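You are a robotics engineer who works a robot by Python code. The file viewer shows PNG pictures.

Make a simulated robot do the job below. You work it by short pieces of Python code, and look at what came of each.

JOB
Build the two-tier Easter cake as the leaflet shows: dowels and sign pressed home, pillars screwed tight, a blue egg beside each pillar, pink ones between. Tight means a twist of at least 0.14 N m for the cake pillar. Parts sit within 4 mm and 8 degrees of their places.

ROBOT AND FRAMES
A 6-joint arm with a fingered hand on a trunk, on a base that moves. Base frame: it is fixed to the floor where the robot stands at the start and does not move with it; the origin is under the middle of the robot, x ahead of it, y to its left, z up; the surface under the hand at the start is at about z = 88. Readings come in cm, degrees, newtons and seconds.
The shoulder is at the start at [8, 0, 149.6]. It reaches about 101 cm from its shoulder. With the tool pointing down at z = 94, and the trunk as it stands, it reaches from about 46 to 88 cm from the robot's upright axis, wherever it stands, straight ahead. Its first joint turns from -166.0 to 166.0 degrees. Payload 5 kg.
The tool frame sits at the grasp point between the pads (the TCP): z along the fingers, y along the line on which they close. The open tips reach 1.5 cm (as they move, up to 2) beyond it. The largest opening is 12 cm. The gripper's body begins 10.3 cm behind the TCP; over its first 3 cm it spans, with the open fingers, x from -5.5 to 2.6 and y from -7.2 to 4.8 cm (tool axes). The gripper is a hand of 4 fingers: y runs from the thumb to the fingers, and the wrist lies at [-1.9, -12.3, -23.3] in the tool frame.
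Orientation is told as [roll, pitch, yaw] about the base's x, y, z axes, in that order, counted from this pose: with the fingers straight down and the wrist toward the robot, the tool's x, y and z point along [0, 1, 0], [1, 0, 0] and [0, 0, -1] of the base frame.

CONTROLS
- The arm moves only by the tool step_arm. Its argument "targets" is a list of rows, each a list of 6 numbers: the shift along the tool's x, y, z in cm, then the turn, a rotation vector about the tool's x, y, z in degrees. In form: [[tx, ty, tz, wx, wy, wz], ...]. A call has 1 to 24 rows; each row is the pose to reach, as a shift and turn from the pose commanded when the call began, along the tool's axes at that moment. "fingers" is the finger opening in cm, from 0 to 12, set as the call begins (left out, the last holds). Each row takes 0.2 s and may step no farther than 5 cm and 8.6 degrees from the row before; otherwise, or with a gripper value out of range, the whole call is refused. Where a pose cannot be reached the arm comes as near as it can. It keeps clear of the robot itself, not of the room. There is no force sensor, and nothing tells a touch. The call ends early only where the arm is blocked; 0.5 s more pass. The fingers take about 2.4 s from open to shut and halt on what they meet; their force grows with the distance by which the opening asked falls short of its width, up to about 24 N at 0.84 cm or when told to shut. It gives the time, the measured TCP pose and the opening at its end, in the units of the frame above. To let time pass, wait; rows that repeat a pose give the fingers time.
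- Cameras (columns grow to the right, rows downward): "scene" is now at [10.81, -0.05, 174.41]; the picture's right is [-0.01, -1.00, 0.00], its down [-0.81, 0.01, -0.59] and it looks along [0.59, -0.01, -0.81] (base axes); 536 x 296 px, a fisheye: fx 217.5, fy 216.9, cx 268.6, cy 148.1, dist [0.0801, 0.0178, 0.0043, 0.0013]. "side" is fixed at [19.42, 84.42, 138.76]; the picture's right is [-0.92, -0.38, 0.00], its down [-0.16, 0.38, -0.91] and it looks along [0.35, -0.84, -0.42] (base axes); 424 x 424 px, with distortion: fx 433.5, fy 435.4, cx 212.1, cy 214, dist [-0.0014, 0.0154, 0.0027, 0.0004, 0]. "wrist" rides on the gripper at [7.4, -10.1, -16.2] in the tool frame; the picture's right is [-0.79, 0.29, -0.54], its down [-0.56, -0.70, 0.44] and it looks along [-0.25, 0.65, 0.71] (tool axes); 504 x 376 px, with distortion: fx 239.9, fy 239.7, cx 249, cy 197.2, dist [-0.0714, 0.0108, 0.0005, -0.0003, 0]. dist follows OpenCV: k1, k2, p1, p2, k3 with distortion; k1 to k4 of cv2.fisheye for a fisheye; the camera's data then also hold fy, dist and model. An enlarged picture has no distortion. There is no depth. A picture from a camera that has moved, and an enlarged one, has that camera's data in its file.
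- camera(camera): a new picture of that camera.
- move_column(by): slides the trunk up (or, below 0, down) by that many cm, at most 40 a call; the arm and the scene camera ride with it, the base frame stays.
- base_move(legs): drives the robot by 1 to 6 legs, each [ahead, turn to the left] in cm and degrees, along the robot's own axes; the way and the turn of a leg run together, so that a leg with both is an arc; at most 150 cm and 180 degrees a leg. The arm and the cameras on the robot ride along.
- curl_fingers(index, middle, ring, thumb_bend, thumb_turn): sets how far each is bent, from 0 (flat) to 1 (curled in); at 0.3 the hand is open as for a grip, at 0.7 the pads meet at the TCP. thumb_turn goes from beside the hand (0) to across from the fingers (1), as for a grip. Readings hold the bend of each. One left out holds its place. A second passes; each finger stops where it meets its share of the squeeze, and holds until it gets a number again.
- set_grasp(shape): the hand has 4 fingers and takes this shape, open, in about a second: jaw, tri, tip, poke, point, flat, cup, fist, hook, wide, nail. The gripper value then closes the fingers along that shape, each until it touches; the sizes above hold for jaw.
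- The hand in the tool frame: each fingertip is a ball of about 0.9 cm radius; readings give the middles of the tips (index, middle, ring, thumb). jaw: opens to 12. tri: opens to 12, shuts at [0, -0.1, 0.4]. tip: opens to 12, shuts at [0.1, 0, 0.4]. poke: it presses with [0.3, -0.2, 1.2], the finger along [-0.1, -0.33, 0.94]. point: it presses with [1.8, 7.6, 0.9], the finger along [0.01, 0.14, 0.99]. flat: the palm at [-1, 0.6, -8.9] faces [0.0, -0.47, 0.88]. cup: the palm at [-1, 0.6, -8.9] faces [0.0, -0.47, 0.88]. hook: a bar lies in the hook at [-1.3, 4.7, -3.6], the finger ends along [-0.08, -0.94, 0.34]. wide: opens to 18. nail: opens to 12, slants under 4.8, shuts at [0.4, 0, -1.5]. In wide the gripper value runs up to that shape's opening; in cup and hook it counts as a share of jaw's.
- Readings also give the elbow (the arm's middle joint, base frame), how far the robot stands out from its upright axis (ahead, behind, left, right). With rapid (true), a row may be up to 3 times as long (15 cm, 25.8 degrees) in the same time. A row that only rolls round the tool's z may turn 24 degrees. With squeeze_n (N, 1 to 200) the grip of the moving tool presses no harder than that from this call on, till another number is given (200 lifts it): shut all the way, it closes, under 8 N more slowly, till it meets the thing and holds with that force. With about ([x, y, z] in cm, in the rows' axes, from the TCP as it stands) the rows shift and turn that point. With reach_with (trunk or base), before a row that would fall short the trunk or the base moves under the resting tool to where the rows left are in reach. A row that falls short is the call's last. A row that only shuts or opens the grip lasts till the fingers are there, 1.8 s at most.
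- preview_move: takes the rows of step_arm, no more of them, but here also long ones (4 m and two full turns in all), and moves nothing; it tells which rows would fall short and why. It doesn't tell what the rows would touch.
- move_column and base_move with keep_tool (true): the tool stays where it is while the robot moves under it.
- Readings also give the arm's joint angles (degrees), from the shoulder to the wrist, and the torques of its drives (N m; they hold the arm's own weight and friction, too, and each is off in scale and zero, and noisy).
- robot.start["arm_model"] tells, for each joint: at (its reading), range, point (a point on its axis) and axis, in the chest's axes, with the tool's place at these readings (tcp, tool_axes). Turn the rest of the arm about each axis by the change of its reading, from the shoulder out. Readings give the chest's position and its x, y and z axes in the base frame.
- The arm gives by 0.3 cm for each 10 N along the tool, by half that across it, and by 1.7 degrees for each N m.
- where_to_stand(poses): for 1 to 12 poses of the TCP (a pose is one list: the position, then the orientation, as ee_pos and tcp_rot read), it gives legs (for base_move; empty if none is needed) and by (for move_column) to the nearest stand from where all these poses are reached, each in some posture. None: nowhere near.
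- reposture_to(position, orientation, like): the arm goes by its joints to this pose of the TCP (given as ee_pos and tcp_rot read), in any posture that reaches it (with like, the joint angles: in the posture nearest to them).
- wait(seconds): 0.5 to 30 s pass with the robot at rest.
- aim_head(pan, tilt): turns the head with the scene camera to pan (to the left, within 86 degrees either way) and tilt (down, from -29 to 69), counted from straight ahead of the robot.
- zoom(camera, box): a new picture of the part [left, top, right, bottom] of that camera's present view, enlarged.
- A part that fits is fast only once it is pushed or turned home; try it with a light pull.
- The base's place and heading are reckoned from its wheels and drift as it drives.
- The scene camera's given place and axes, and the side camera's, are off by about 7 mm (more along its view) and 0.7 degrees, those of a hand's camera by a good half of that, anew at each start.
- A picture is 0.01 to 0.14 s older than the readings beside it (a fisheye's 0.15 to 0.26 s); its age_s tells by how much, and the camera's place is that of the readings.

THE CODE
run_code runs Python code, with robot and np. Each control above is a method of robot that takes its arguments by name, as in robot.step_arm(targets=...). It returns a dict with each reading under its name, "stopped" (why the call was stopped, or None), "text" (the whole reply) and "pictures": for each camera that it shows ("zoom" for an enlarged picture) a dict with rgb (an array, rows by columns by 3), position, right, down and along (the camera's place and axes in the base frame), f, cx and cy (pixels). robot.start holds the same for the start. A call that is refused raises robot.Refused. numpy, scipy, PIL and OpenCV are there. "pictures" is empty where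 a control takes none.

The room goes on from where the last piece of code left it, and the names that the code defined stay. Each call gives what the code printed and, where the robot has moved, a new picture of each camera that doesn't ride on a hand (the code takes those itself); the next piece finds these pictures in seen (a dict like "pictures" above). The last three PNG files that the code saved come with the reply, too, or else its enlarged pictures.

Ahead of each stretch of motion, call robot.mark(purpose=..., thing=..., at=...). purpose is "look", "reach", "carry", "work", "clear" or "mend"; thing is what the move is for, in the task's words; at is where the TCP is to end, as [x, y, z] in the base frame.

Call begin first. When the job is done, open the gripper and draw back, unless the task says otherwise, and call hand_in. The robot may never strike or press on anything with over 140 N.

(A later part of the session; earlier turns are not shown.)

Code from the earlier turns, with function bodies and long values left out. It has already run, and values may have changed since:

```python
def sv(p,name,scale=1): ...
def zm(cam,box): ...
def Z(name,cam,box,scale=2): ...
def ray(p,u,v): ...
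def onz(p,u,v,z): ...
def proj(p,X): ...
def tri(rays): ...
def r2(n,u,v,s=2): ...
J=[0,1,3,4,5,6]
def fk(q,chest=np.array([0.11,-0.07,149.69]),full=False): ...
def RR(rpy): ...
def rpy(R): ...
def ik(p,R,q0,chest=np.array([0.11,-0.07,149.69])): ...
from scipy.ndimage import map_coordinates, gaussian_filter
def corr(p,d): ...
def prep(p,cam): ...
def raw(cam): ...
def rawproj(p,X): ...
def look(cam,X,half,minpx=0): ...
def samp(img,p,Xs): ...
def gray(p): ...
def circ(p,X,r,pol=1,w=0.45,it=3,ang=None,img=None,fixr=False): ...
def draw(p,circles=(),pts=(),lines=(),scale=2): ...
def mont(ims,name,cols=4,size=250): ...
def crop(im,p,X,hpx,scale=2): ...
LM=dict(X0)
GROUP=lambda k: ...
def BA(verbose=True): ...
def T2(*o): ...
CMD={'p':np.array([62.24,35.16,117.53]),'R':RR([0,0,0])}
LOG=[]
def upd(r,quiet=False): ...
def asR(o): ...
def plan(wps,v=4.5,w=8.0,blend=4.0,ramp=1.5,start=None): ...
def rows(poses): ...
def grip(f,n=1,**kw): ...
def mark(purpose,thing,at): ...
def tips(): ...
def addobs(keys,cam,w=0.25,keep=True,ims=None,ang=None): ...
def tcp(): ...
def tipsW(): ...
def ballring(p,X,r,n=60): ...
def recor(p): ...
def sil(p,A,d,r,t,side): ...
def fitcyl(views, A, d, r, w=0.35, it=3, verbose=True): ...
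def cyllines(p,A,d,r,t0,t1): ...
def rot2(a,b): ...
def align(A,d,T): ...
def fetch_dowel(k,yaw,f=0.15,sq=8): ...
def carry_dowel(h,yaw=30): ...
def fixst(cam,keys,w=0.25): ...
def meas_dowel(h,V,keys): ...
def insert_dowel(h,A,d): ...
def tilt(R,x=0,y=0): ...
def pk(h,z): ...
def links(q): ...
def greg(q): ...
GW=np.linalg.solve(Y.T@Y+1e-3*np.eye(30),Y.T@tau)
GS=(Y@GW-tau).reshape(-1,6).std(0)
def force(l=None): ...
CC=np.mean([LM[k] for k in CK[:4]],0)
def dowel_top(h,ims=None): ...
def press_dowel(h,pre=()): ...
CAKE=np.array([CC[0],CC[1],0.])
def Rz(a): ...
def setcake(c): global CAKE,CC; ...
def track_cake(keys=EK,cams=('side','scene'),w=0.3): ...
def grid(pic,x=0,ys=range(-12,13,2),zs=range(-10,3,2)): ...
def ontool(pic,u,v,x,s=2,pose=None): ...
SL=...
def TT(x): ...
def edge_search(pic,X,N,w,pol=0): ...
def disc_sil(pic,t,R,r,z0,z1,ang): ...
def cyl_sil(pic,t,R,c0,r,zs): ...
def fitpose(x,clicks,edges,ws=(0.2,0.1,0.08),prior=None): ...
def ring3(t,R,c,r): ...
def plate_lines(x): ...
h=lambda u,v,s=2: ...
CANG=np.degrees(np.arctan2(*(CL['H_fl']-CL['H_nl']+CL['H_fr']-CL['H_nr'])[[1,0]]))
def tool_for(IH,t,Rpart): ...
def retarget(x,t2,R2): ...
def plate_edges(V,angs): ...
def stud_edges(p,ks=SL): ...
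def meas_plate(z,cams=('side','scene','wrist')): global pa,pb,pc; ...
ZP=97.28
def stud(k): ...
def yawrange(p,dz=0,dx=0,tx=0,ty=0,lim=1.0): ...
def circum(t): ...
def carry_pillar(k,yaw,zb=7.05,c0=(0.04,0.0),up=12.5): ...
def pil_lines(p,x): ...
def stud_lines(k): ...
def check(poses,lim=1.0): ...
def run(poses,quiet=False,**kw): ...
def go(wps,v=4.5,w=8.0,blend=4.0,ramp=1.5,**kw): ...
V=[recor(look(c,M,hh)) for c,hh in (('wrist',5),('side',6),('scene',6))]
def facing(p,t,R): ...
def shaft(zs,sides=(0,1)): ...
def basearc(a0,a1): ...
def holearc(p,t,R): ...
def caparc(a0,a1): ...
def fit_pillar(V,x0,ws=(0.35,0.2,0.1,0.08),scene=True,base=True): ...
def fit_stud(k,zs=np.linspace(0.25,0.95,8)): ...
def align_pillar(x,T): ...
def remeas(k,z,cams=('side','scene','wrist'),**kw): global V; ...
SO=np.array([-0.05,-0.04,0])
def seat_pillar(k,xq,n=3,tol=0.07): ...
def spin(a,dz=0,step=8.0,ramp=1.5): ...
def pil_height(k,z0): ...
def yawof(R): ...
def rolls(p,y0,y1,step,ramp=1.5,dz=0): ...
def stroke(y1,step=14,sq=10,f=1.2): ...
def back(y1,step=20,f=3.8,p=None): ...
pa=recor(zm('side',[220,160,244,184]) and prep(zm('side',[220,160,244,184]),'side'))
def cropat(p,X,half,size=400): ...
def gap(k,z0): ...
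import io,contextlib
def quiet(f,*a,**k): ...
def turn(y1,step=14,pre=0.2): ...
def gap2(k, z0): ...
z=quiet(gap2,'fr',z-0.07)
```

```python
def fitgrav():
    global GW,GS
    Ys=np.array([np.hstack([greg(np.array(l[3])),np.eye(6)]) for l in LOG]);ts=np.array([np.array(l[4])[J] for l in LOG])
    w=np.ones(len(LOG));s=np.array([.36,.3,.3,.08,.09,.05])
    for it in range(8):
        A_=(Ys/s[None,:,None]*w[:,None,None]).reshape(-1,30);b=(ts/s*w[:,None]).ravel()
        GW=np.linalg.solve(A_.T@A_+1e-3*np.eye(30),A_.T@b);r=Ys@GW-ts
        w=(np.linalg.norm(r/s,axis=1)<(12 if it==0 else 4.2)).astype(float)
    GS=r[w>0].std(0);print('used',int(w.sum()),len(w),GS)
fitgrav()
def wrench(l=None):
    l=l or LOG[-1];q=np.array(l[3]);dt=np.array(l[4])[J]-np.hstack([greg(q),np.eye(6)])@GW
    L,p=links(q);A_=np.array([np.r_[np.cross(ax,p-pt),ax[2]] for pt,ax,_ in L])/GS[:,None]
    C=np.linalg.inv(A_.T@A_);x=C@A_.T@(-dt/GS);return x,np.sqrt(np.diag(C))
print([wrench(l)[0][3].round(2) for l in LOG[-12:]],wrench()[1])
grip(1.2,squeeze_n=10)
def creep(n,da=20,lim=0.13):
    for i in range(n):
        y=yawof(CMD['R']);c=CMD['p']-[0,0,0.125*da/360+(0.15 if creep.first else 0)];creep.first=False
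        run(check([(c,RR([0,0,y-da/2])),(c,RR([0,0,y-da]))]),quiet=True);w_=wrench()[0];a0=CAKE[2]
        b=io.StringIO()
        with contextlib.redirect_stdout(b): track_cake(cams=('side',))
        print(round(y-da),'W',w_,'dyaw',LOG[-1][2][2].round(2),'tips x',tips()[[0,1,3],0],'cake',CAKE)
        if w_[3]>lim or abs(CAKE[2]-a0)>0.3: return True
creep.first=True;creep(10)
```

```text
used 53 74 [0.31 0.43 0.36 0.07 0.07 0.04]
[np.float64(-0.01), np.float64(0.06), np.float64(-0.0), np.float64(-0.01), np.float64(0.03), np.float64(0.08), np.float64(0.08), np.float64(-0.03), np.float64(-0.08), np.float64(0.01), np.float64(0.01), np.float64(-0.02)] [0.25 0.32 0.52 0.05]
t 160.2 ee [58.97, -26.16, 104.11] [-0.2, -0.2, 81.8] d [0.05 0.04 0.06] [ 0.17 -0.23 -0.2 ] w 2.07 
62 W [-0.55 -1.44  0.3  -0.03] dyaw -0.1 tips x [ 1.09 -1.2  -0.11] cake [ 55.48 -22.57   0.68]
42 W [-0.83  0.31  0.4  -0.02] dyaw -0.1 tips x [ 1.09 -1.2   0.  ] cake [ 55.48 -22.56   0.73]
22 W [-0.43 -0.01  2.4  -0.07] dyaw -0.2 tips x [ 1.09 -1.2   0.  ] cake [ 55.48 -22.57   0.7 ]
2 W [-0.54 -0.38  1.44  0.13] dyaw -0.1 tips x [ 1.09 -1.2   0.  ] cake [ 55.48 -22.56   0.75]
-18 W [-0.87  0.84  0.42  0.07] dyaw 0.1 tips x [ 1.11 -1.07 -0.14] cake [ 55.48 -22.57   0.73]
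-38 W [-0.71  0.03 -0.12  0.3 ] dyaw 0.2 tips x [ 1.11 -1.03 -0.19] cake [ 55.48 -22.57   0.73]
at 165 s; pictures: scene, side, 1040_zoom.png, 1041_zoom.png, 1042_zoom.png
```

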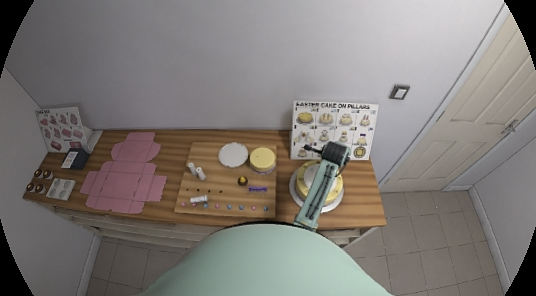

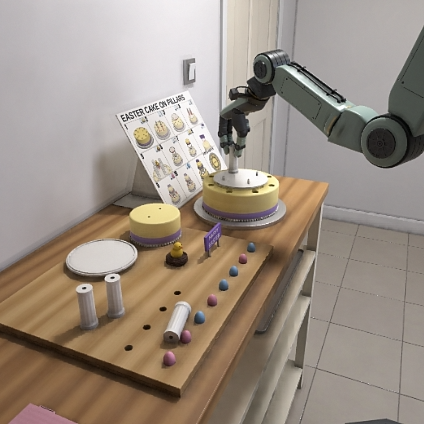

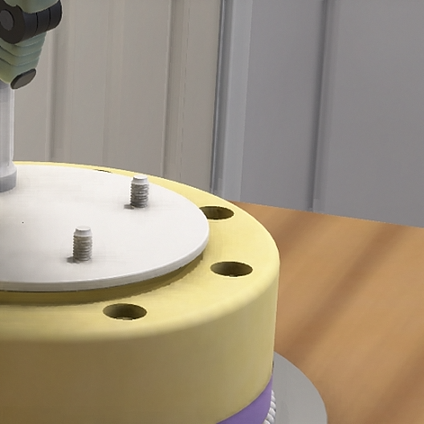

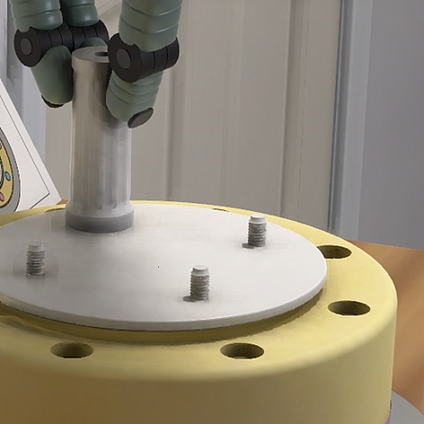

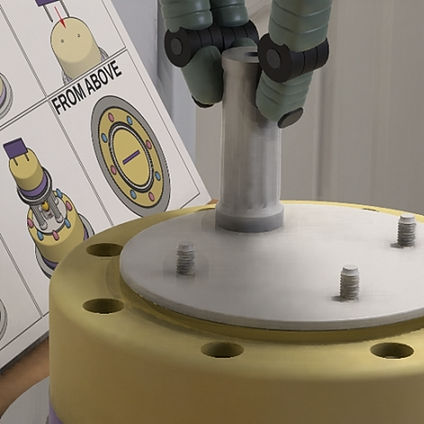

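```python
def holdtorque(n=3):
    o=[wrench()[0][3]]
    for i in range(n): upd(robot.wait(seconds=0.5),True);o.append(wrench()[0][3])
    print('twist',np.round(o,2),'mean',np.mean(o).round(3),tips()[[0,1,3],0]);return np.mean(o)
holdtorque(3);quiet(gap2,'fr',0.04)
```

```text
twist [0.3  0.19 0.14 0.1 ] mean 0.183 [ 1.11 -1.03 -0.06]
fr gap 0.076
at 167 s; pictures: scene, side, a.png
```

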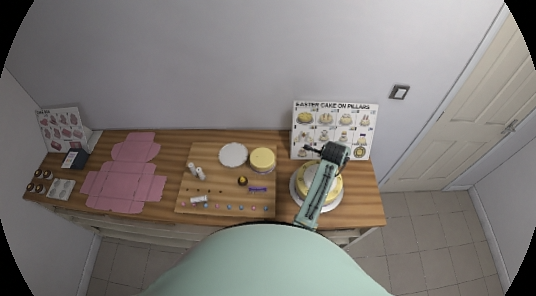

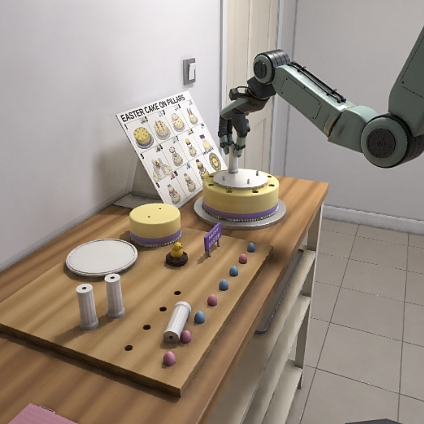

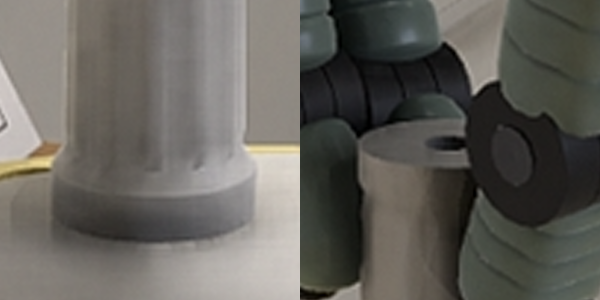

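```python
def flutes(k):
    p=recor(look('side',stud(k)+[0,0,1.5],2.5,32));return cropat(p,stud(k)+[0,0,1.5],1.9,330)
ims=[flutes('fr')]
for i in range(2):
    creep(1,da=14);ims.append(flutes('fr'))
mont(ims,'a.png',3,330)
```

```text
-52 W [ 0.38  0.47 -0.3   0.25] dyaw -0.0 tips x [ 1.13 -1.03  0.13] cake [ 55.48 -22.57   0.72]
-66 W [ 4.1  -0.15  0.83  0.18] dyaw -0.2 tips x [ 1.02 -1.16  0.44] cake [ 55.48 -22.57   0.72]
at 168 s; pictures: scene, side, a.png
```

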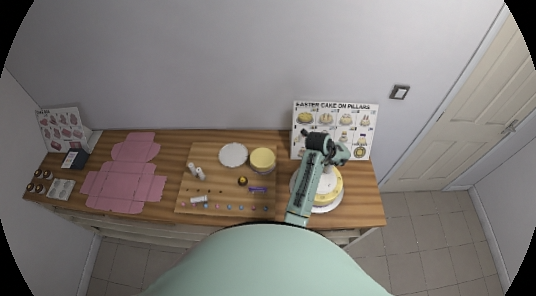

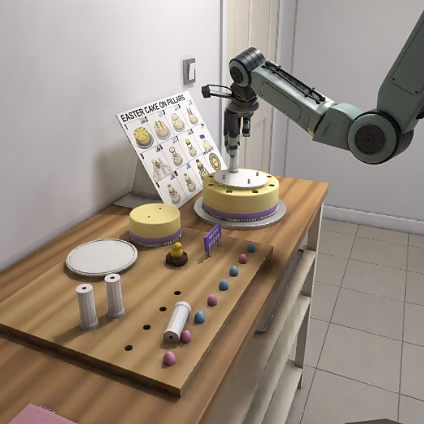

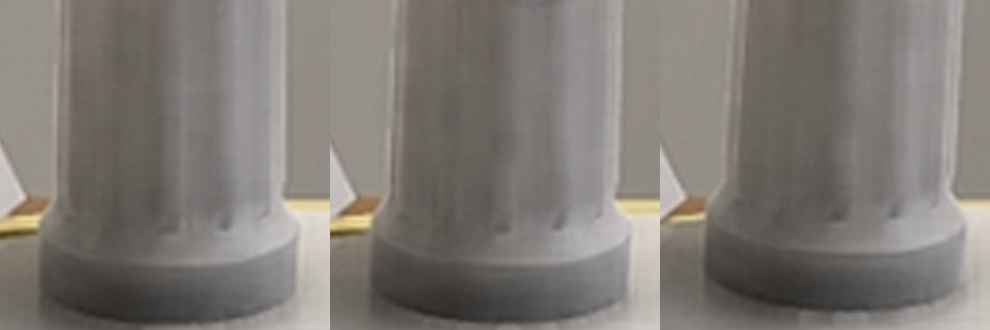

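```python
def fetch_pillar(k,yaw):
    mark('clear','pillar',CMD['p']+[0,0,4]);grip(4.0)
    R=tilt(RR([0,0,yaw]),-2.5);g=LM[k]+[0,0,-1.6]-R@np.array([0.0,0.02,0.4]);mark('reach','pillar',g);c=CMD['p'].copy()
    go([(np.r_[c[:2],109.5],None,2.5),(np.r_[g[:2]*0.75+c[:2]*0.25,107],R,4.5),(np.r_[g[:2],104],R,3.2),(g+[0,0,3.5],R,2),(g,R,1.3)],blend=2.0)
    grip(1.2,squeeze_n=10);t=tips();print(t[[0,1,3]].round(2).tolist(),circum(t))
fetch_pillar('P2',-30)
x0=np.r_[CC[:2]+SO[:2],97.3,0,0,CANG+CAKE[2]];track_cake()
pc=recor(look('side',CC+[0,0,1],8.5));pb=recor(look('scene',CC+[0,0,1],8.5))
xp=fitpose(x0,[],plate_edges((pc,pb),(np.r_[np.arange(-130,-75,4.),np.arange(-10,200,4.)],np.r_[np.arange(0,290,4.)]))+stud_edges(pc,['S_fl','S_nl','S_nr']),ws=(0.15,0.1,0.08))
quiet(gap2,'fr',0.05)
mont([draw(pc,lines=plate_lines(xp)),look('side',CMD['p']-[0,0,2],7)['rgb']],'a.png',2,520)
```

```text
t 169.7 ee [58.97, -26.1, 103.93] [0.3, 0.0, -66.0] d [0.05 0.1  0.08] [ 0.12 -0.27 -0.  ] w 4.18 
t 174.8 ee [59.94, 32.38, 95.99] [0.2, -2.6, -30.1] d [0.15 0.1  0.09] [ 0.12 -0.19 -0.09] w 4.18 
t 176.3 ee [59.94, 32.37, 95.94] [0.2, -2.6, -30.1] d [0.15 0.09 0.04] [ 0.12 -0.19 -0.09] w 2.08 
[[1.15, 1.65, 0.4], [-1.09, 1.69, 0.39], [0.12, -1.98, 0.28]] (array([0.  , 0.02]), np.float64(1.998630986952016))
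cake [ 55.49 -22.55   0.7 ] change [ 0.01  0.02 -0.01] n {'side': 0, 'scene': 7} maxres 0.041
pose [ 55.48 -22.59  97.27   0.24   0.03  -1.81] click [] edges [(54, np.float64(0.008), np.float64(0.035)), (61, np.float64(0.015), np.float64(0.016)), (8, np.float64(0.035), np.float64(0.035)), (11, np.float64(0.001), np.float64(0.048)), (11, np.float64(-0.018), np.float64(0.038))]
fr gap 0.064
at 176 s; pictures: scene, side, a.png
```

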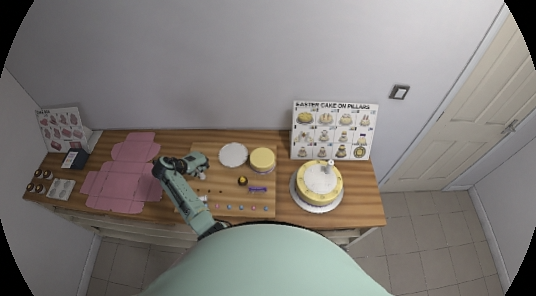

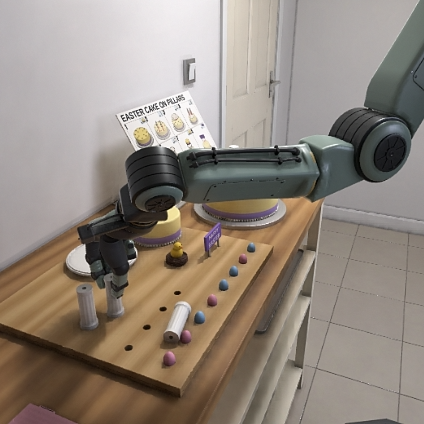

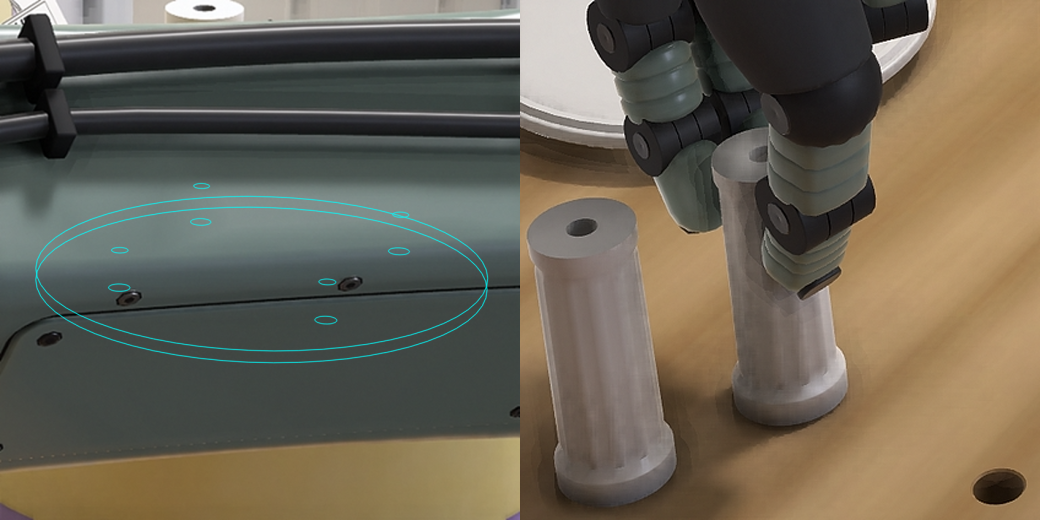

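```python
def carry_pillar(k,yaw,zt=108.0):
    c0,_=circum(tips());foot=np.r_[c0,0.4]+CMD['R'].T@np.array([0,0,-5.92])
    R=Rz(yaw-yawof(CMD['R']))@CMD['R'];tgt=stud(k)+SO+[0,0,1.75]-R@foot
    mark('carry','pillar',tgt-[0,0,1.4]);c=CMD['p'].copy()
    go([(c+[0,0,1.5],None,1.5),(np.r_[c[:2],zt],None,3.5),(np.r_[tgt[:2],zt],R,4.2),(tgt,R,1.2)],blend=2.5)
    print(tips()[[0,1,3]].round(2).tolist())
def plate_now(keys=('S_fl','S_nl'),wr=np.arange(70,200,4.),sc=np.arange(60,205,4.)):
    global SO,pc,pb,pa
    x0=np.r_[CC[:2]+SO[:2],97.3,0,0,CANG+CAKE[2]]
    pc=recor(look('side',CC+[0,0,1],8.5));pb=recor(look('scene',CC+[0,0,1],8.5));pa=recor(look('wrist',CC+[0,0,1],9))
    x=fitpose(x0,[],plate_edges((pc,pb,pa),(np.r_[np.arange(0,200,4.)],sc,wr))+stud_edges(pc,keys),ws=(0.15,0.1,0.08),prior=(x0,np.array([.2,.2,.2,.5,.5,.3])))
    print('plate offset',x[:2]-CC[:2],x[5]-CANG-CAKE[2]);return x
carry_pillar('nr',42)
xq=remeas('nr',1.75,ws=(0.45,0.3,0.15,0.1,0.08));xp=plate_now()
mont([draw(p,lines=pil_lines(p,xq)+stud_lines('nr')) for p in V]+[draw(pc,lines=plate_lines(xp))],'a.png',2,500)
```

```text
t 181.1 ee [51.6, -26.31, 105.32] [0.1, -2.7, 41.8] d [-0.17 -0.13 -0.03] [ 0.21 -0.08 -0.2 ] w 1.63 
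[[1.22, 1.49, 0.5], [-1.18, 1.6, 0.55], [0.0, -1.88, 0.3]]
cake [ 55.48 -22.57   0.72] change [-0.01 -0.02  0.02] n {'side': 5, 'scene': 6, 'wrist': 6} maxres 0.03
pose [ 51.78 -26.47  98.93  -1.22   0.36  -0.  ] click [] edges [(24, np.float64(0.007), np.float64(0.008)), (10, np.float64(-0.043), np.float64(0.043)), (20, np.float64(0.008), np.float64(0.02)), (18, np.float64(0.011), np.float64(0.011)), (20, np.float64(-0.03), np.float64(0.03)), (24, np.float64(0.014), np.float64(0.027)), (18, np.float64(0.018), np.float64(0.018))]
rel stud [-0.   -0.3   1.65]
pose [ 55.48 -22.61  97.29  -0.06   0.05  -1.33] click [] edges [(50, np.float64(0.002), np.float64(0.007)), (30, np.float64(0.007), np.float64(0.018)), (30, np.float64(0.001), np.float64(0.015)), (8, np.float64(0.011), np.float64(0.012)), (11, np.float64(0.006), np.float64(0.006))]
plate offset [-0.   -0.04] -0.7183639595627216
at 181 s; pictures: scene, side, a.png
```

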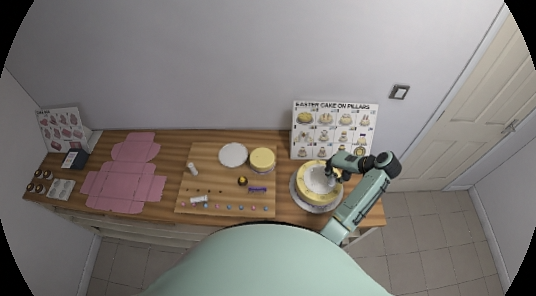

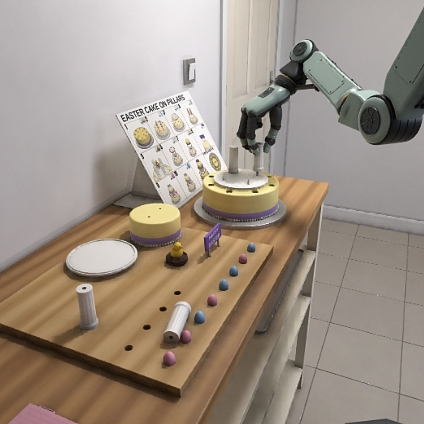

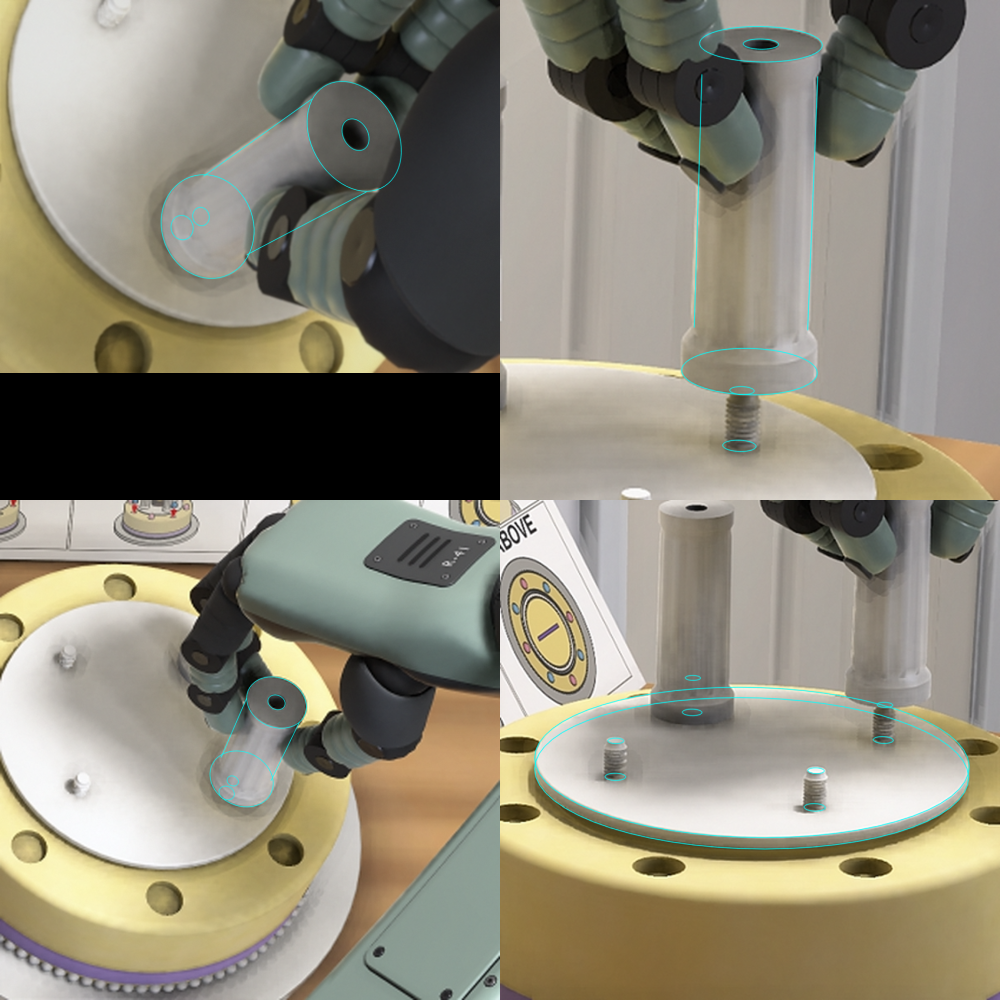

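```python
def setSO(xp,k):
    global SO
    t,R=TT(xp);SO=(t+R@(SL['S_'+k]*[1,1,0])-stud(k))*[1,1,0];print('SO',SO)
def seat_pillar(k,xq,n=2,tol=0.07,**kw):
    for i in range(n):
        e=xq[:3]-stud(k)-SO
        if np.hypot(*e[:2])<tol and np.hypot(*xq[3:5])<2.5: break
        p,R=align_pillar(xq,stud(k)+SO+[0,0,1.48]);go([(p,R,0.4)],w=2.5,ramp=1)
        xq=remeas(k,1.48,ws=(0.25,0.15,0.1,0.08),**kw)
    e=xq[:3]-stud(k)-SO
    if np.hypot(*e[:2])>0.1: return xq,False
    c=CMD['p']-[e[0],e[1],0]
    run(check([(c-[0,0,0.2],CMD['R']),(c-[0,0,e[2]-1.05],CMD['R'])]));F=force()[0];print(F)
    if F[2]>2.2: return remeas(k,1.2,ws=(0.25,0.15,0.1,0.08),**kw),False
    c=CMD['p'].copy();mark('work','pillar',c-[0,0,1.1])
    run(check([(c-[0,0,0.4],CMD['R']),(c-[0,0,0.8],CMD['R'])]));print(force()[0])
    return remeas(k,0.44,ws=(0.25,0.15,0.1,0.08),**kw),True
setSO(xp,'nr');xq,ok=seat_pillar('nr',xq);print(ok,yawrange(stud('nr')+[0,0,6.8],6))
mont([draw(p,lines=pil_lines(p,xq)+stud_lines('nr')) for p in V[:2]],'a.png',2,450)
```

```text
SO [-0.04  0.01  0.  ]
t 181.8 ee [51.62, -26.01, 105.12] [0.4, -3.8, 41.7] d [-0.12 -0.04 -0.07] [-0.05 -0.34 -0.28] w 1.63 
cake [ 55.48 -22.56   0.74] change [0.   0.01 0.01] n {'side': 4, 'scene': 6, 'wrist': 6} maxres 0.031
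pose [ 51.83 -26.15  98.83  -0.2   -0.08  -0.  ] click [] edges [(23, np.float64(0.004), np.float64(0.01)), (10, np.float64(-0.044), np.float64(0.044)), (19, np.float64(-0.024), np.float64(0.033)), (18, np.float64(0.008), np.float64(0.008)), (21, np.float64(-0.018), np.float64(0.018)), (24, np.float64(0.007), np.float64(0.028)), (16, np.float64(0.049), np.float64(0.049))]
rel stud [ 0.04 -0.03  1.55]
t 182.4 ee [51.65, -25.92, 104.82] [0.4, -3.8, 41.7] d [-0.05  0.02  0.13] [-0.05 -0.34 -0.28] w 1.66 
[-0.59  0.14 -0.02]
t 183.0 ee [51.84, -25.96, 104.0] [0.4, -3.8, 41.7] d [ 0.14 -0.02  0.11] [-0.05 -0.34 -0.28] w 1.65 
[-1.97 -0.85  4.98]
cake [ 55.48 -22.56   0.73] change [ 0. -0. -0.] n {'side': 5, 'scene': 6, 'wrist': 6} maxres 0.028
pose [ 51.83 -26.05  97.74  -0.07   0.22  -0.  ] click [] edges [(24, np.float64(0.007), np.float64(0.009)), (10, np.float64(-0.035), np.float64(0.035)), (20, np.float64(-0.007), np.float64(0.032)), (18, np.float64(0.005), np.float64(0.007)), (21, np.float64(-0.018), np.float64(0.022)), (24, np.float64(0.012), np.float64(0.021)), (12, np.float64(0.043), np.float64(0.043))]
rel stud [0.03 0.07 0.46]
True [-115, 60]
at 183 s; pictures: scene, side, a.png
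```

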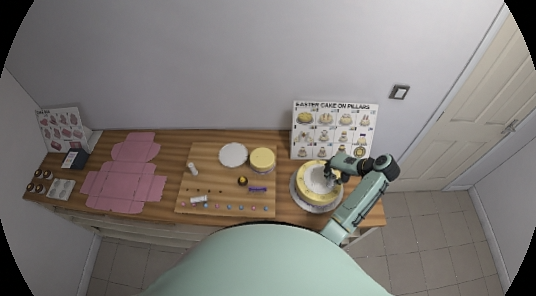

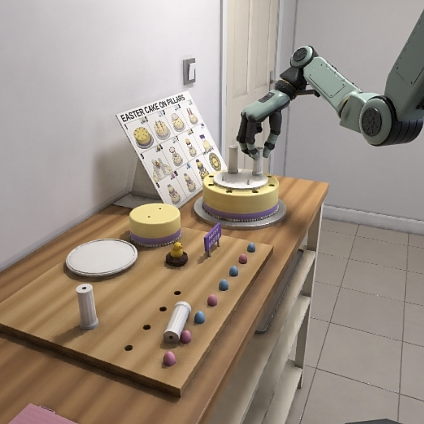

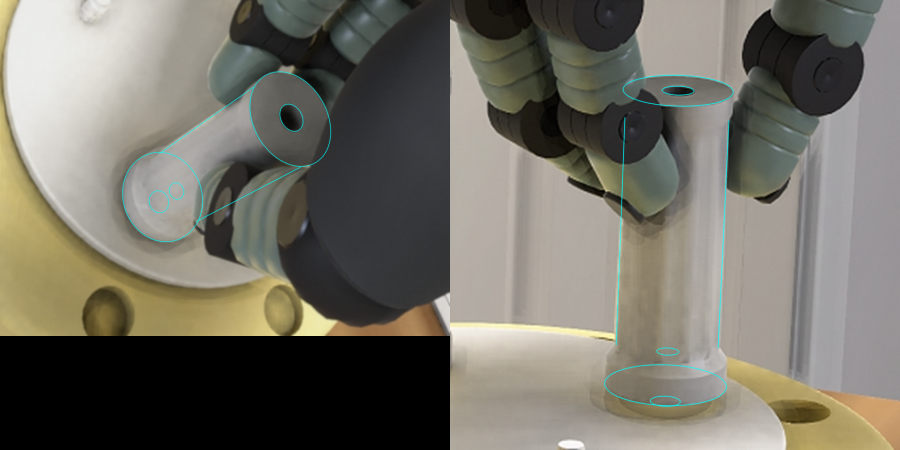

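```python
def axp(k,g): return np.r_[stud(k)[:2]+SO[:2],ZP+g+7.5-0.7]
def back(y1,p,step=20,f=3.7):
    y0=yawof(CMD['R']);ps=[(CMD['p'],CMD['R']),(p,RR([0,0,y0+3]))]
    run(check(ps+rolls(p,y0+3,y1,step)),fingers=f,quiet=True)
def turn(y1,step=14,pre=0.15):
    y0=yawof(CMD['R']);c=CMD['p']-[0,0,pre]
    ps=[(c,RR([0,0,y0-4]))]+rolls(c,y0-4,y1,step,dz=-0.125*abs(y1-y0)/360,ramp=1)
    run(check(ps),quiet=True);print('turned to',y1,'W',wrench()[0],'d',LOG[-1][1],'tips x',tips()[[0,1,3],0])
run(check(spin(-152,-0.04,step=8.3)));print(wrench()[0])
back(57,axp('nr',0.4));g=quiet(gap2,'nr',0.39);track_cake()
```

```text
t 187.5 ee [51.77, -25.98, 104.0] [1.1, -3.6, -110.0] d [-0.06 -0.06  0.15] [-0.17 -0.4   0.06] w 1.7 
[ 0.68 -0.57  2.84 -0.12]
nr gap 0.356
cake [ 55.48 -22.56   0.75] change [0.   0.01 0.02] n {'side': 4, 'scene': 6} maxres 0.033
at 192 s; pictures: scene, side, a.png
```

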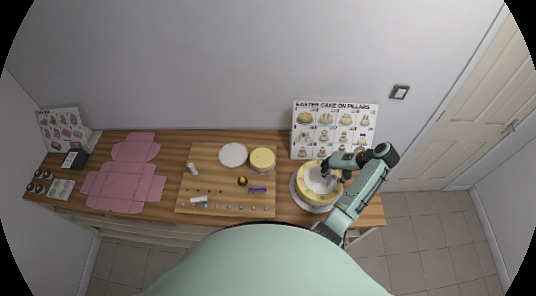

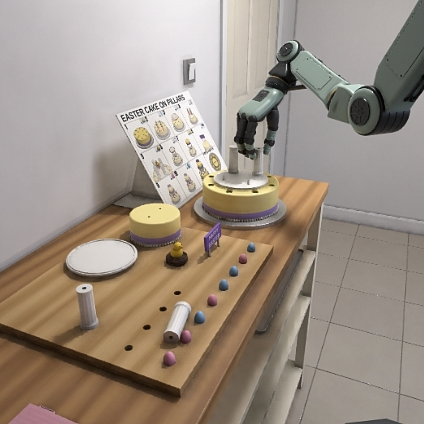

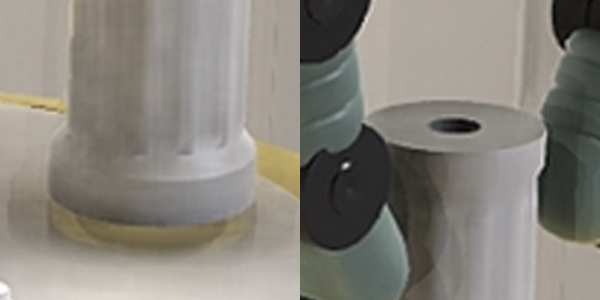

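```python
def strokes(k,g,n,ya,yb):
    for i in range(n):
        grip(1.2,squeeze_n=10,quiet=True);turn(yb)
        g2=g-0.125*(ya-yb)/360;back(ya,axp(k,g2));g3=quiet(gap2,k,g2);a0=CAKE.copy();quiet(track_cake)
        if abs(g3-g2)>0.035 or np.abs(CAKE-a0).max()>0.3: print('check');return g3
        g=(g2+g3)/2
    return g
g=strokes('nr',0.356,4,57,-112);print(g)
```

```text
turned to -112 W [-0.27  0.09 -0.94 -0.06] d [-0.03  0.1  -0.01] tips x [ 1.09 -1.21 -0.03]
nr gap 0.334
cake [ 55.48 -22.56   0.73] change [-0.   -0.   -0.02] n {'side': 5, 'scene': 6} maxres 0.032
check
0.33437022050618737
at 201 s; pictures: scene, side, a.png
```

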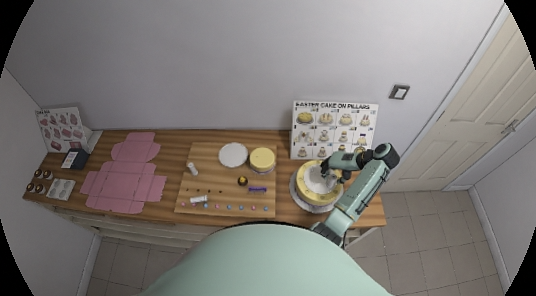

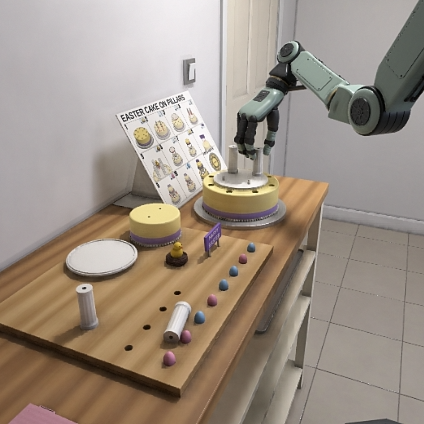

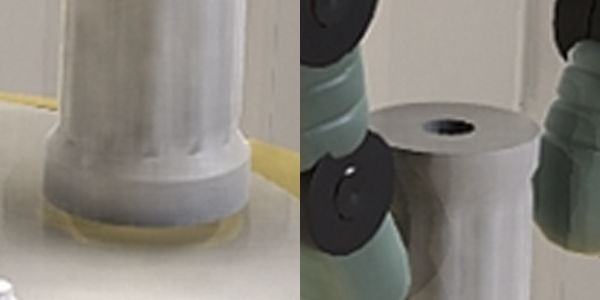

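```python
TOT={'nr':321}
def strokes(k,n,ya,yb):
    for i in range(n):
        grip(1.2,squeeze_n=10,quiet=True);turn(yb);TOT[k]+=ya-yb
        g2=0.43-0.125*TOT[k]/360;back(ya,axp(k,g2));g3=quiet(gap2,k,g2);a0=CAKE.copy();quiet(track_cake);print('total',TOT[k],'expected',round(g2,3))
        if abs(g3-g2)>0.055 or np.abs(CAKE-a0).max()>0.3: print('check');return
strokes('nr',4,57,-112)
```

```text
turned to -112 W [ 1.64  0.83  0.9  -0.1 ] d [0.11 0.08 0.  ] tips x [ 1.06 -1.09 -0.11]
nr gap 0.255
cake [ 55.48 -22.56   0.75] change [0.   0.   0.01] n {'side': 6, 'scene': 6} maxres 0.035
total 490 expected 0.26
turned to -112 W [-0.51  1.69  2.36  0.04] d [0.   0.06 0.06] tips x [ 1.13 -1.19 -0.18]
nr gap 0.224
cake [ 55.48 -22.56   0.74] change [-0.   -0.   -0.01] n {'side': 5, 'scene': 6} maxres 0.033
total 659 expected 0.201
turned to -112 W [ 0.37  0.3   0.58 -0.08] d [-0.01 -0.08 -0.  ] tips x [ 1.16 -1.2  -0.04]
nr gap 0.163
cake [ 55.48 -22.56   0.71] change [-0.   -0.   -0.03] n {'side': 5, 'scene': 7} maxres 0.04
total 828 expected 0.143
turned to -112 W [-0.36  0.93  0.4   0.05] d [-0.03  0.    0.08] tips x [ 1.13 -1.22  0.1 ]
nr gap 0.098
cake [ 55.48 -22.57   0.73] change [ 0.   -0.    0.02] n {'side': 5, 'scene': 6} maxres 0.03
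total 997 expected 0.084
at 236 s; pictures: scene, side, a.png
```

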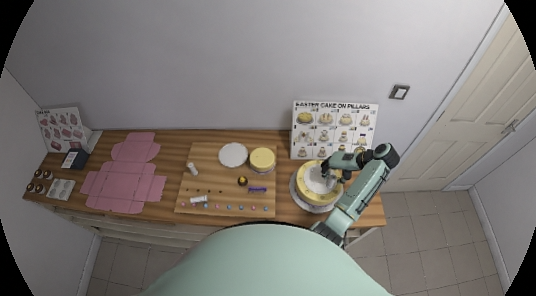

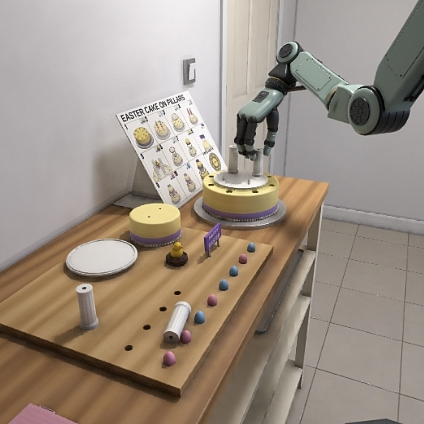

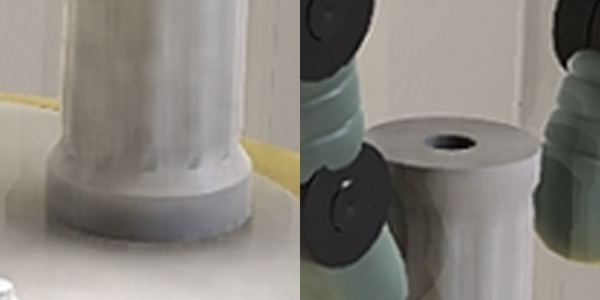

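```python
def phase(k,g=0.05):
    p=recor(look('side',stud(k)+[0,0,1.5],2.5,32));t=stud(k)+SO+[0,0,g]
    L,N=cyl_sil(p,t,np.eye(3),[0,0],1.5,[0.3,0.4,0.5]);U,n,sc,ok=edge_search(p,t+L,N,0.2);e=((U-proj(p,t+L))*n).sum(1)/sc
    t=t+N[0]*(np.median(e[:3])-np.median(e[3:]))/2
    a=facing(p,t,np.eye(3));th=np.radians(a+np.linspace(-60,60,121));zs=np.linspace(0.85,1.6,12)
    X=t+np.stack([1.28*np.cos(th)[None]+0*zs[:,None],1.28*np.sin(th)[None]+0*zs[:,None],zs[:,None]+0*th[None]],-1)
    v=samp(gray(p),p,X).mean(0);v=v-gaussian_filter(v,12);c=(v*np.hanning(121)*np.exp(-12j*th)).sum()
    return np.degrees(np.angle(c))/12,cropat(p,stud(k)+[0,0,1.5],1.9,200)
def tighten(k,first,ymin,da=20,sq=10):
    grip(1.2,squeeze_n=sq,quiet=True);turn(yawof(CMD['R'])-first);TOT[k]+=first
    ph,im=phase(k);ims=[im];hits=0
    while yawof(CMD['R'])-da>=ymin and hits<2:
        y=yawof(CMD['R']);c=CMD['p']-[0,0,0.007];d_=da if hits==0 else 12
        run(check([(c,RR([0,0,y-d_/2])),(c,RR([0,0,y-d_]))]),quiet=True);w_=wrench()[0];TOT[k]+=d_
        ph2,im=phase(k);ims.append(im);dp=(ph2-ph+15)%30-15;ph=ph2
        print(TOT[k],round(y-d_),'W',w_,'flute step',round(dp,1),'tips x',tips()[[0,1,3],0])
        if w_[3]>0.16 or hits: hits+=1
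    quiet(track_cake);mont(ims,'a.png',5,200)
tighten('nr',62,-112)
```

```text
turned to -5.0 W [-2.07  0.36  1.84 -0.1 ] d [-0.02 -0.02  0.02] tips x [ 1.14 -1.17 -0.01]
1079 -25 W [ 0.03 -0.    1.68  0.05] flute step 13.3 tips x [ 1.13 -1.05 -0.09]
1099 -45 W [0.3  0.89 1.52 0.16] flute step 9.6 tips x [ 1.02 -1.13 -0.25]
1119 -65 W [ 1.5   0.59 -0.67  0.18] flute step 5.9 tips x [ 1.02 -1.27 -0.05]
1131 -77 W [ 2.16  0.2  -0.22  0.08] flute step -0.3 tips x [ 1.08 -1.18  0.19]
cake [ 55.49 -22.57   0.78] change [ 0.01 -0.    0.05] n {'side': 5, 'scene': 2} maxres 0.017
at 242 s; pictures: scene, side, a.png
```

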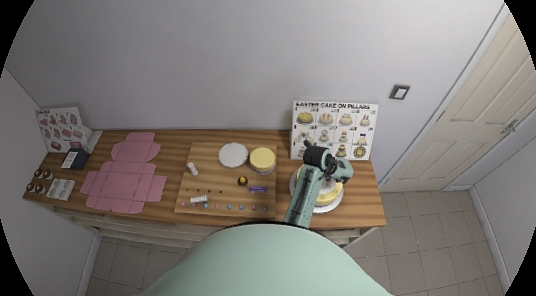

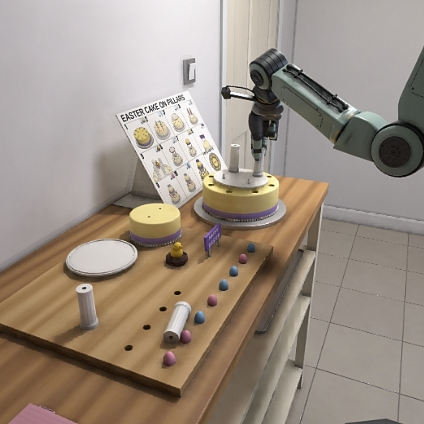

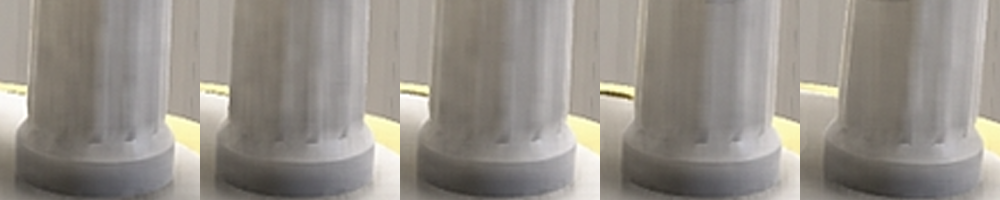

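```python
def final_twist(k,n=3,da=10,sq=20):
    grip(0.8,squeeze_n=sq,quiet=True);print('base',wrench()[0],tips()[[0,1,3],:2].round(2).tolist())
    ph,im=phase(k);ims=[im];a0=CAKE[2]
    for i in range(n):
        y=yawof(CMD['R']);c=CMD['p']-[0,0,0.12 if i==0 else 0]
        run(check([(c,RR([0,0,y-da/2])),(c,RR([0,0,y-da]))]),quiet=True);w_=wrench()[0]
        ph2,im=phase(k);ims.append(im);dp=(ph2-ph+15)%30-15;ph=ph2
        with contextlib.redirect_stdout(io.StringIO()): track_cake(cams=('side',))
        print(round(y-da),'W',w_,'flute step',round(dp,1),'tips x',tips()[[0,1,3],0],'cake',CAKE)
        if w_[3]>0.33 or abs(CAKE[2]-a0)>1: break
    mont(ims,'a.png',5,200)
back(-30,axp('nr',0.04));final_twist('nr')
```

```text
base [ 1.5  -0.22 -2.72  0.01] [[1.07, 1.53], [-1.17, 1.51], [0.04, -1.8]]
-40 W [ 0.95 -0.21 -1.31  0.03] flute step 1.4 tips x [ 1.08 -1.12 -0.33] cake [ 55.48 -22.57   0.68]
-50 W [-1.18  1.17  0.73  0.2 ] flute step 0.8 tips x [ 1.08 -1.19 -0.55] cake [ 55.48 -22.57   0.72]
-60 W [-1.51  0.48  0.71  0.25] flute step 7.6 tips x [ 1.19 -1.19 -0.55] cake [ 55.48 -22.57   0.72]
at 249 s; pictures: scene, side, a.png
```

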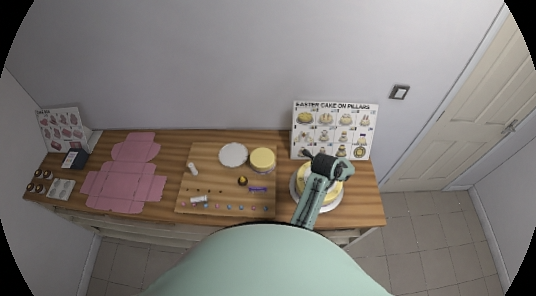

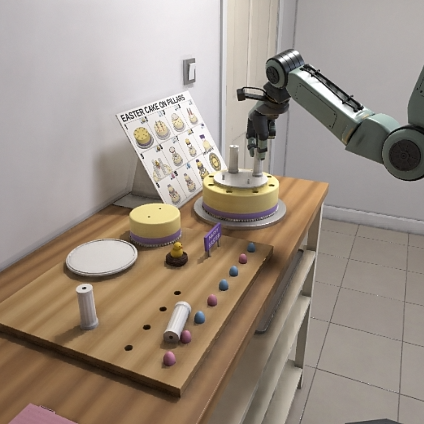

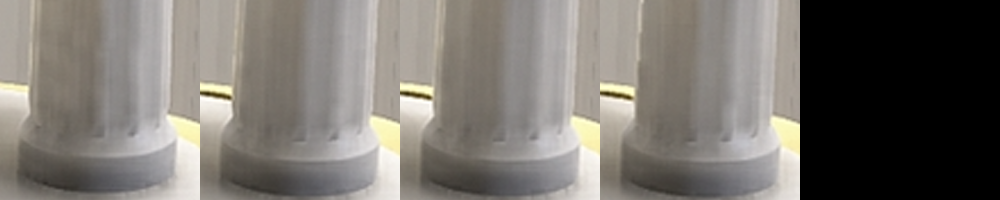

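```python
def twist_step(k,da):
    ph,_=phase(k);y=yawof(CMD['R']);c=CMD['p'].copy()
    run(check([(c,RR([0,0,y-da/2])),(c,RR([0,0,y-da]))]),quiet=True);w_=wrench()[0];ph2,im=phase(k)
    with contextlib.redirect_stdout(io.StringIO()): track_cake(cams=('side',))
    print(round(y-da),'W',w_,'flute step',round((ph2-ph+15)%30-15,1),'tips x',tips()[[0,1,3],0],'cake',CAKE);sv(im,'a.png');return w_[3]
twist_step('nr',9);holdtorque(1)
```

```text
-69 W [0.53 0.39 0.39 0.43] flute step 0.3 tips x [ 1.11 -1.09 -0.44] cake [ 55.48 -22.57   0.72]
twist [0.43 0.31] mean 0.371 [ 1.06 -1.09  0.89]
at 250 s; pictures: scene, side, a.png
```

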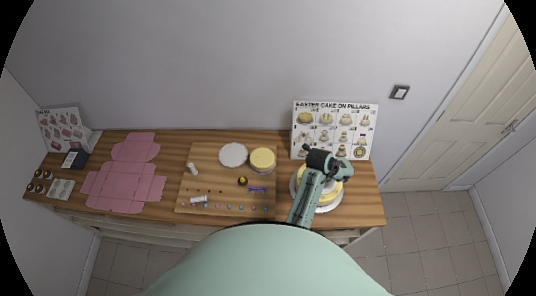

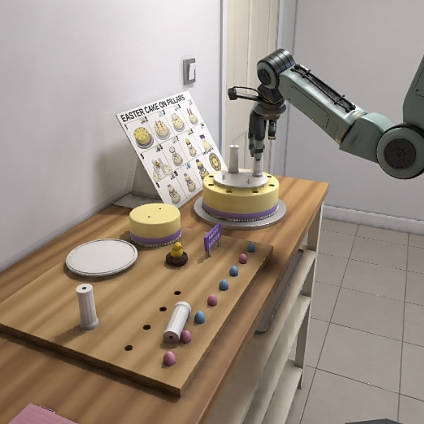

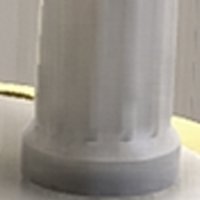

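```python
mark('clear','pillar',CMD['p']+[0,0,3]);grip(3.7,quiet=True)
track_cake();x0=np.r_[CC[:2],97.3,0,0,CANG+CAKE[2]]
SO=np.array([-0.04,-0.04,0]);a=axp('fr',0.04);mark('reach','pillar',a);c=CMD['p'].copy()
go([(np.r_[c[:2],107.6],None,2),(np.r_[a[:2],107.6],[0,0,-20],2.5),(a,None,1.2)],blend=1.2)
mark('work','pillar',a);final_twist('fr',3)
```

```text
cake [ 55.49 -22.57   0.79] change [0.   0.   0.07] n {'side': 5, 'scene': 3} maxres 0.021
t 254.0 ee [59.07, -26.19, 104.05] [0.0, 0.0, -20.2] d [ 0.05  0.06 -0.07] [ 0.   0.  -0.2] w 3.85 
base [ 0.08  0.61 -2.62  0.04] [[1.12, 1.46], [-1.2, 1.52], [0.01, -1.89]]
-30 W [-0.63 -0.04 -1.14  0.09] flute step -0.6 tips x [ 1.18 -1.28 -0.3 ] cake [ 55.49 -22.57   0.71]
-40 W [-0.51  0.16  0.23  0.25] flute step 4.5 tips x [ 1.17 -1.28 -0.39] cake [ 55.48 -22.57   0.72]
-50 W [ 0.01  0.37 -2.09  0.27] flute step 3.8 tips x [ 1.17 -1.28 -0.43] cake [ 55.48 -22.57   0.7 ]
at 259 s; pictures: scene, side, a.png
```

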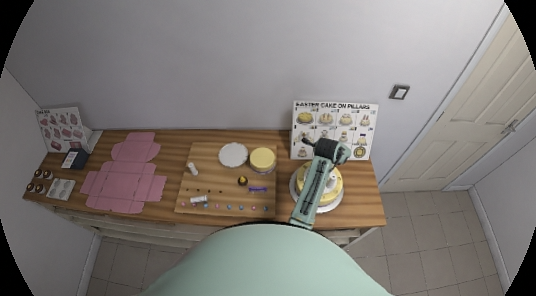

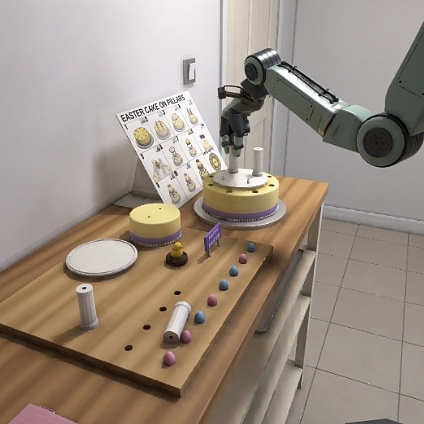

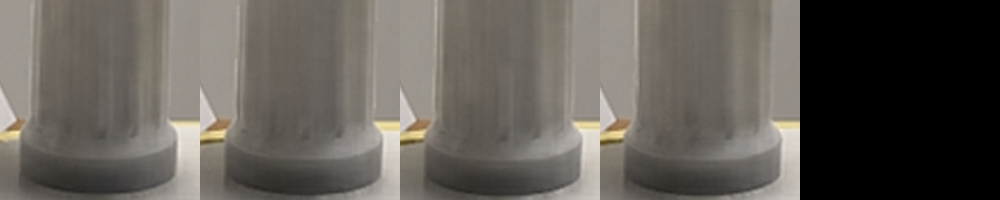

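```python
twist_step('fr',7)
fetch_pillar('P1',30)
carry_pillar('fl',50,zt=108.0)
SO=np.array([0.03,-0.08,0])
xq=remeas('fl',1.75,ws=(0.45,0.3,0.15,0.1,0.08));xp=plate_now(keys=('S_nl',))
mont([draw(p,lines=pil_lines(p,xq)+stud_lines('fl')) for p in V]+[draw(pc,lines=plate_lines(xp))],'a.png',2,500)
```

```text
-57 W [ 0.02  0.09 -2.59  0.2 ] flute step -0.2 tips x [ 0.98 -1.28  0.28] cake [ 55.49 -22.57   0.71]
t 261.7 ee [59.01, -26.14, 104.12] [0.4, -0.1, -56.9] d [-0.01  0.11  0.12] [ 0.13 -0.39  0.1 ] w 4.18 
t 267.0 ee [62.43, 36.71, 96.12] [-0.2, -2.6, 30.1] d [0.11 0.07 0.21] [-0.12 -0.19  0.09] w 4.15 
t 268.5 ee [62.43, 36.71, 96.07] [-0.2, -2.6, 30.1] d [0.11 0.07 0.16] [-0.12 -0.19  0.09] w 2.02 
[[1.23, 1.74, 0.38], [-1.16, 1.7, 0.35], [-0.04, -1.92, 0.33]] (array([0.06, 0.09]), np.float64(2.017469343257511))
t 273.2 ee [59.03, -19.24, 105.53] [-0.3, -2.8, 50.1] d [-0.04 -0.07  0.18] [ 0.04 -0.42  0.09] w 1.68 
[[1.06, 1.73, 0.46], [-1.21, 1.63, 0.39], [-0.11, -1.89, 0.28]]
cake [ 55.48 -22.57   0.73] change [-0.    0.    0.03] n {'side': 5, 'scene': 3, 'wrist': 6} maxres 0.031
pose [ 59.25 -19.2   99.07  -1.59  -0.24   0.  ] click [] edges [(24, np.float64(0.006), np.float64(0.007)), (10, np.float64(-0.002), np.float64(0.004)), (17, np.float64(0.031), np.float64(0.034)), (18, np.float64(-0.003), np.float64(0.005)), (21, np.float64(0.013), np.float64(0.017)), (24, np.float64(0.004), np.float64(0.007)), (18, np.float64(-0.006), np.float64(0.011))]
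rel stud [ 0.09 -0.12  1.79]
pose [ 55.48 -22.6   97.29  -0.     0.06  -1.52] click [] edges [(50, np.float64(-0.002), np.float64(0.006)), (28, np.float64(0.019), np.float64(0.022)), (33, np.float64(-0.006), np.float64(0.017)), (11, np.float64(0.014), np.float64(0.015))]
plate offset [-0.   -0.03] -0.9170579263625251
at 273 s; pictures: scene, side, a.png
```

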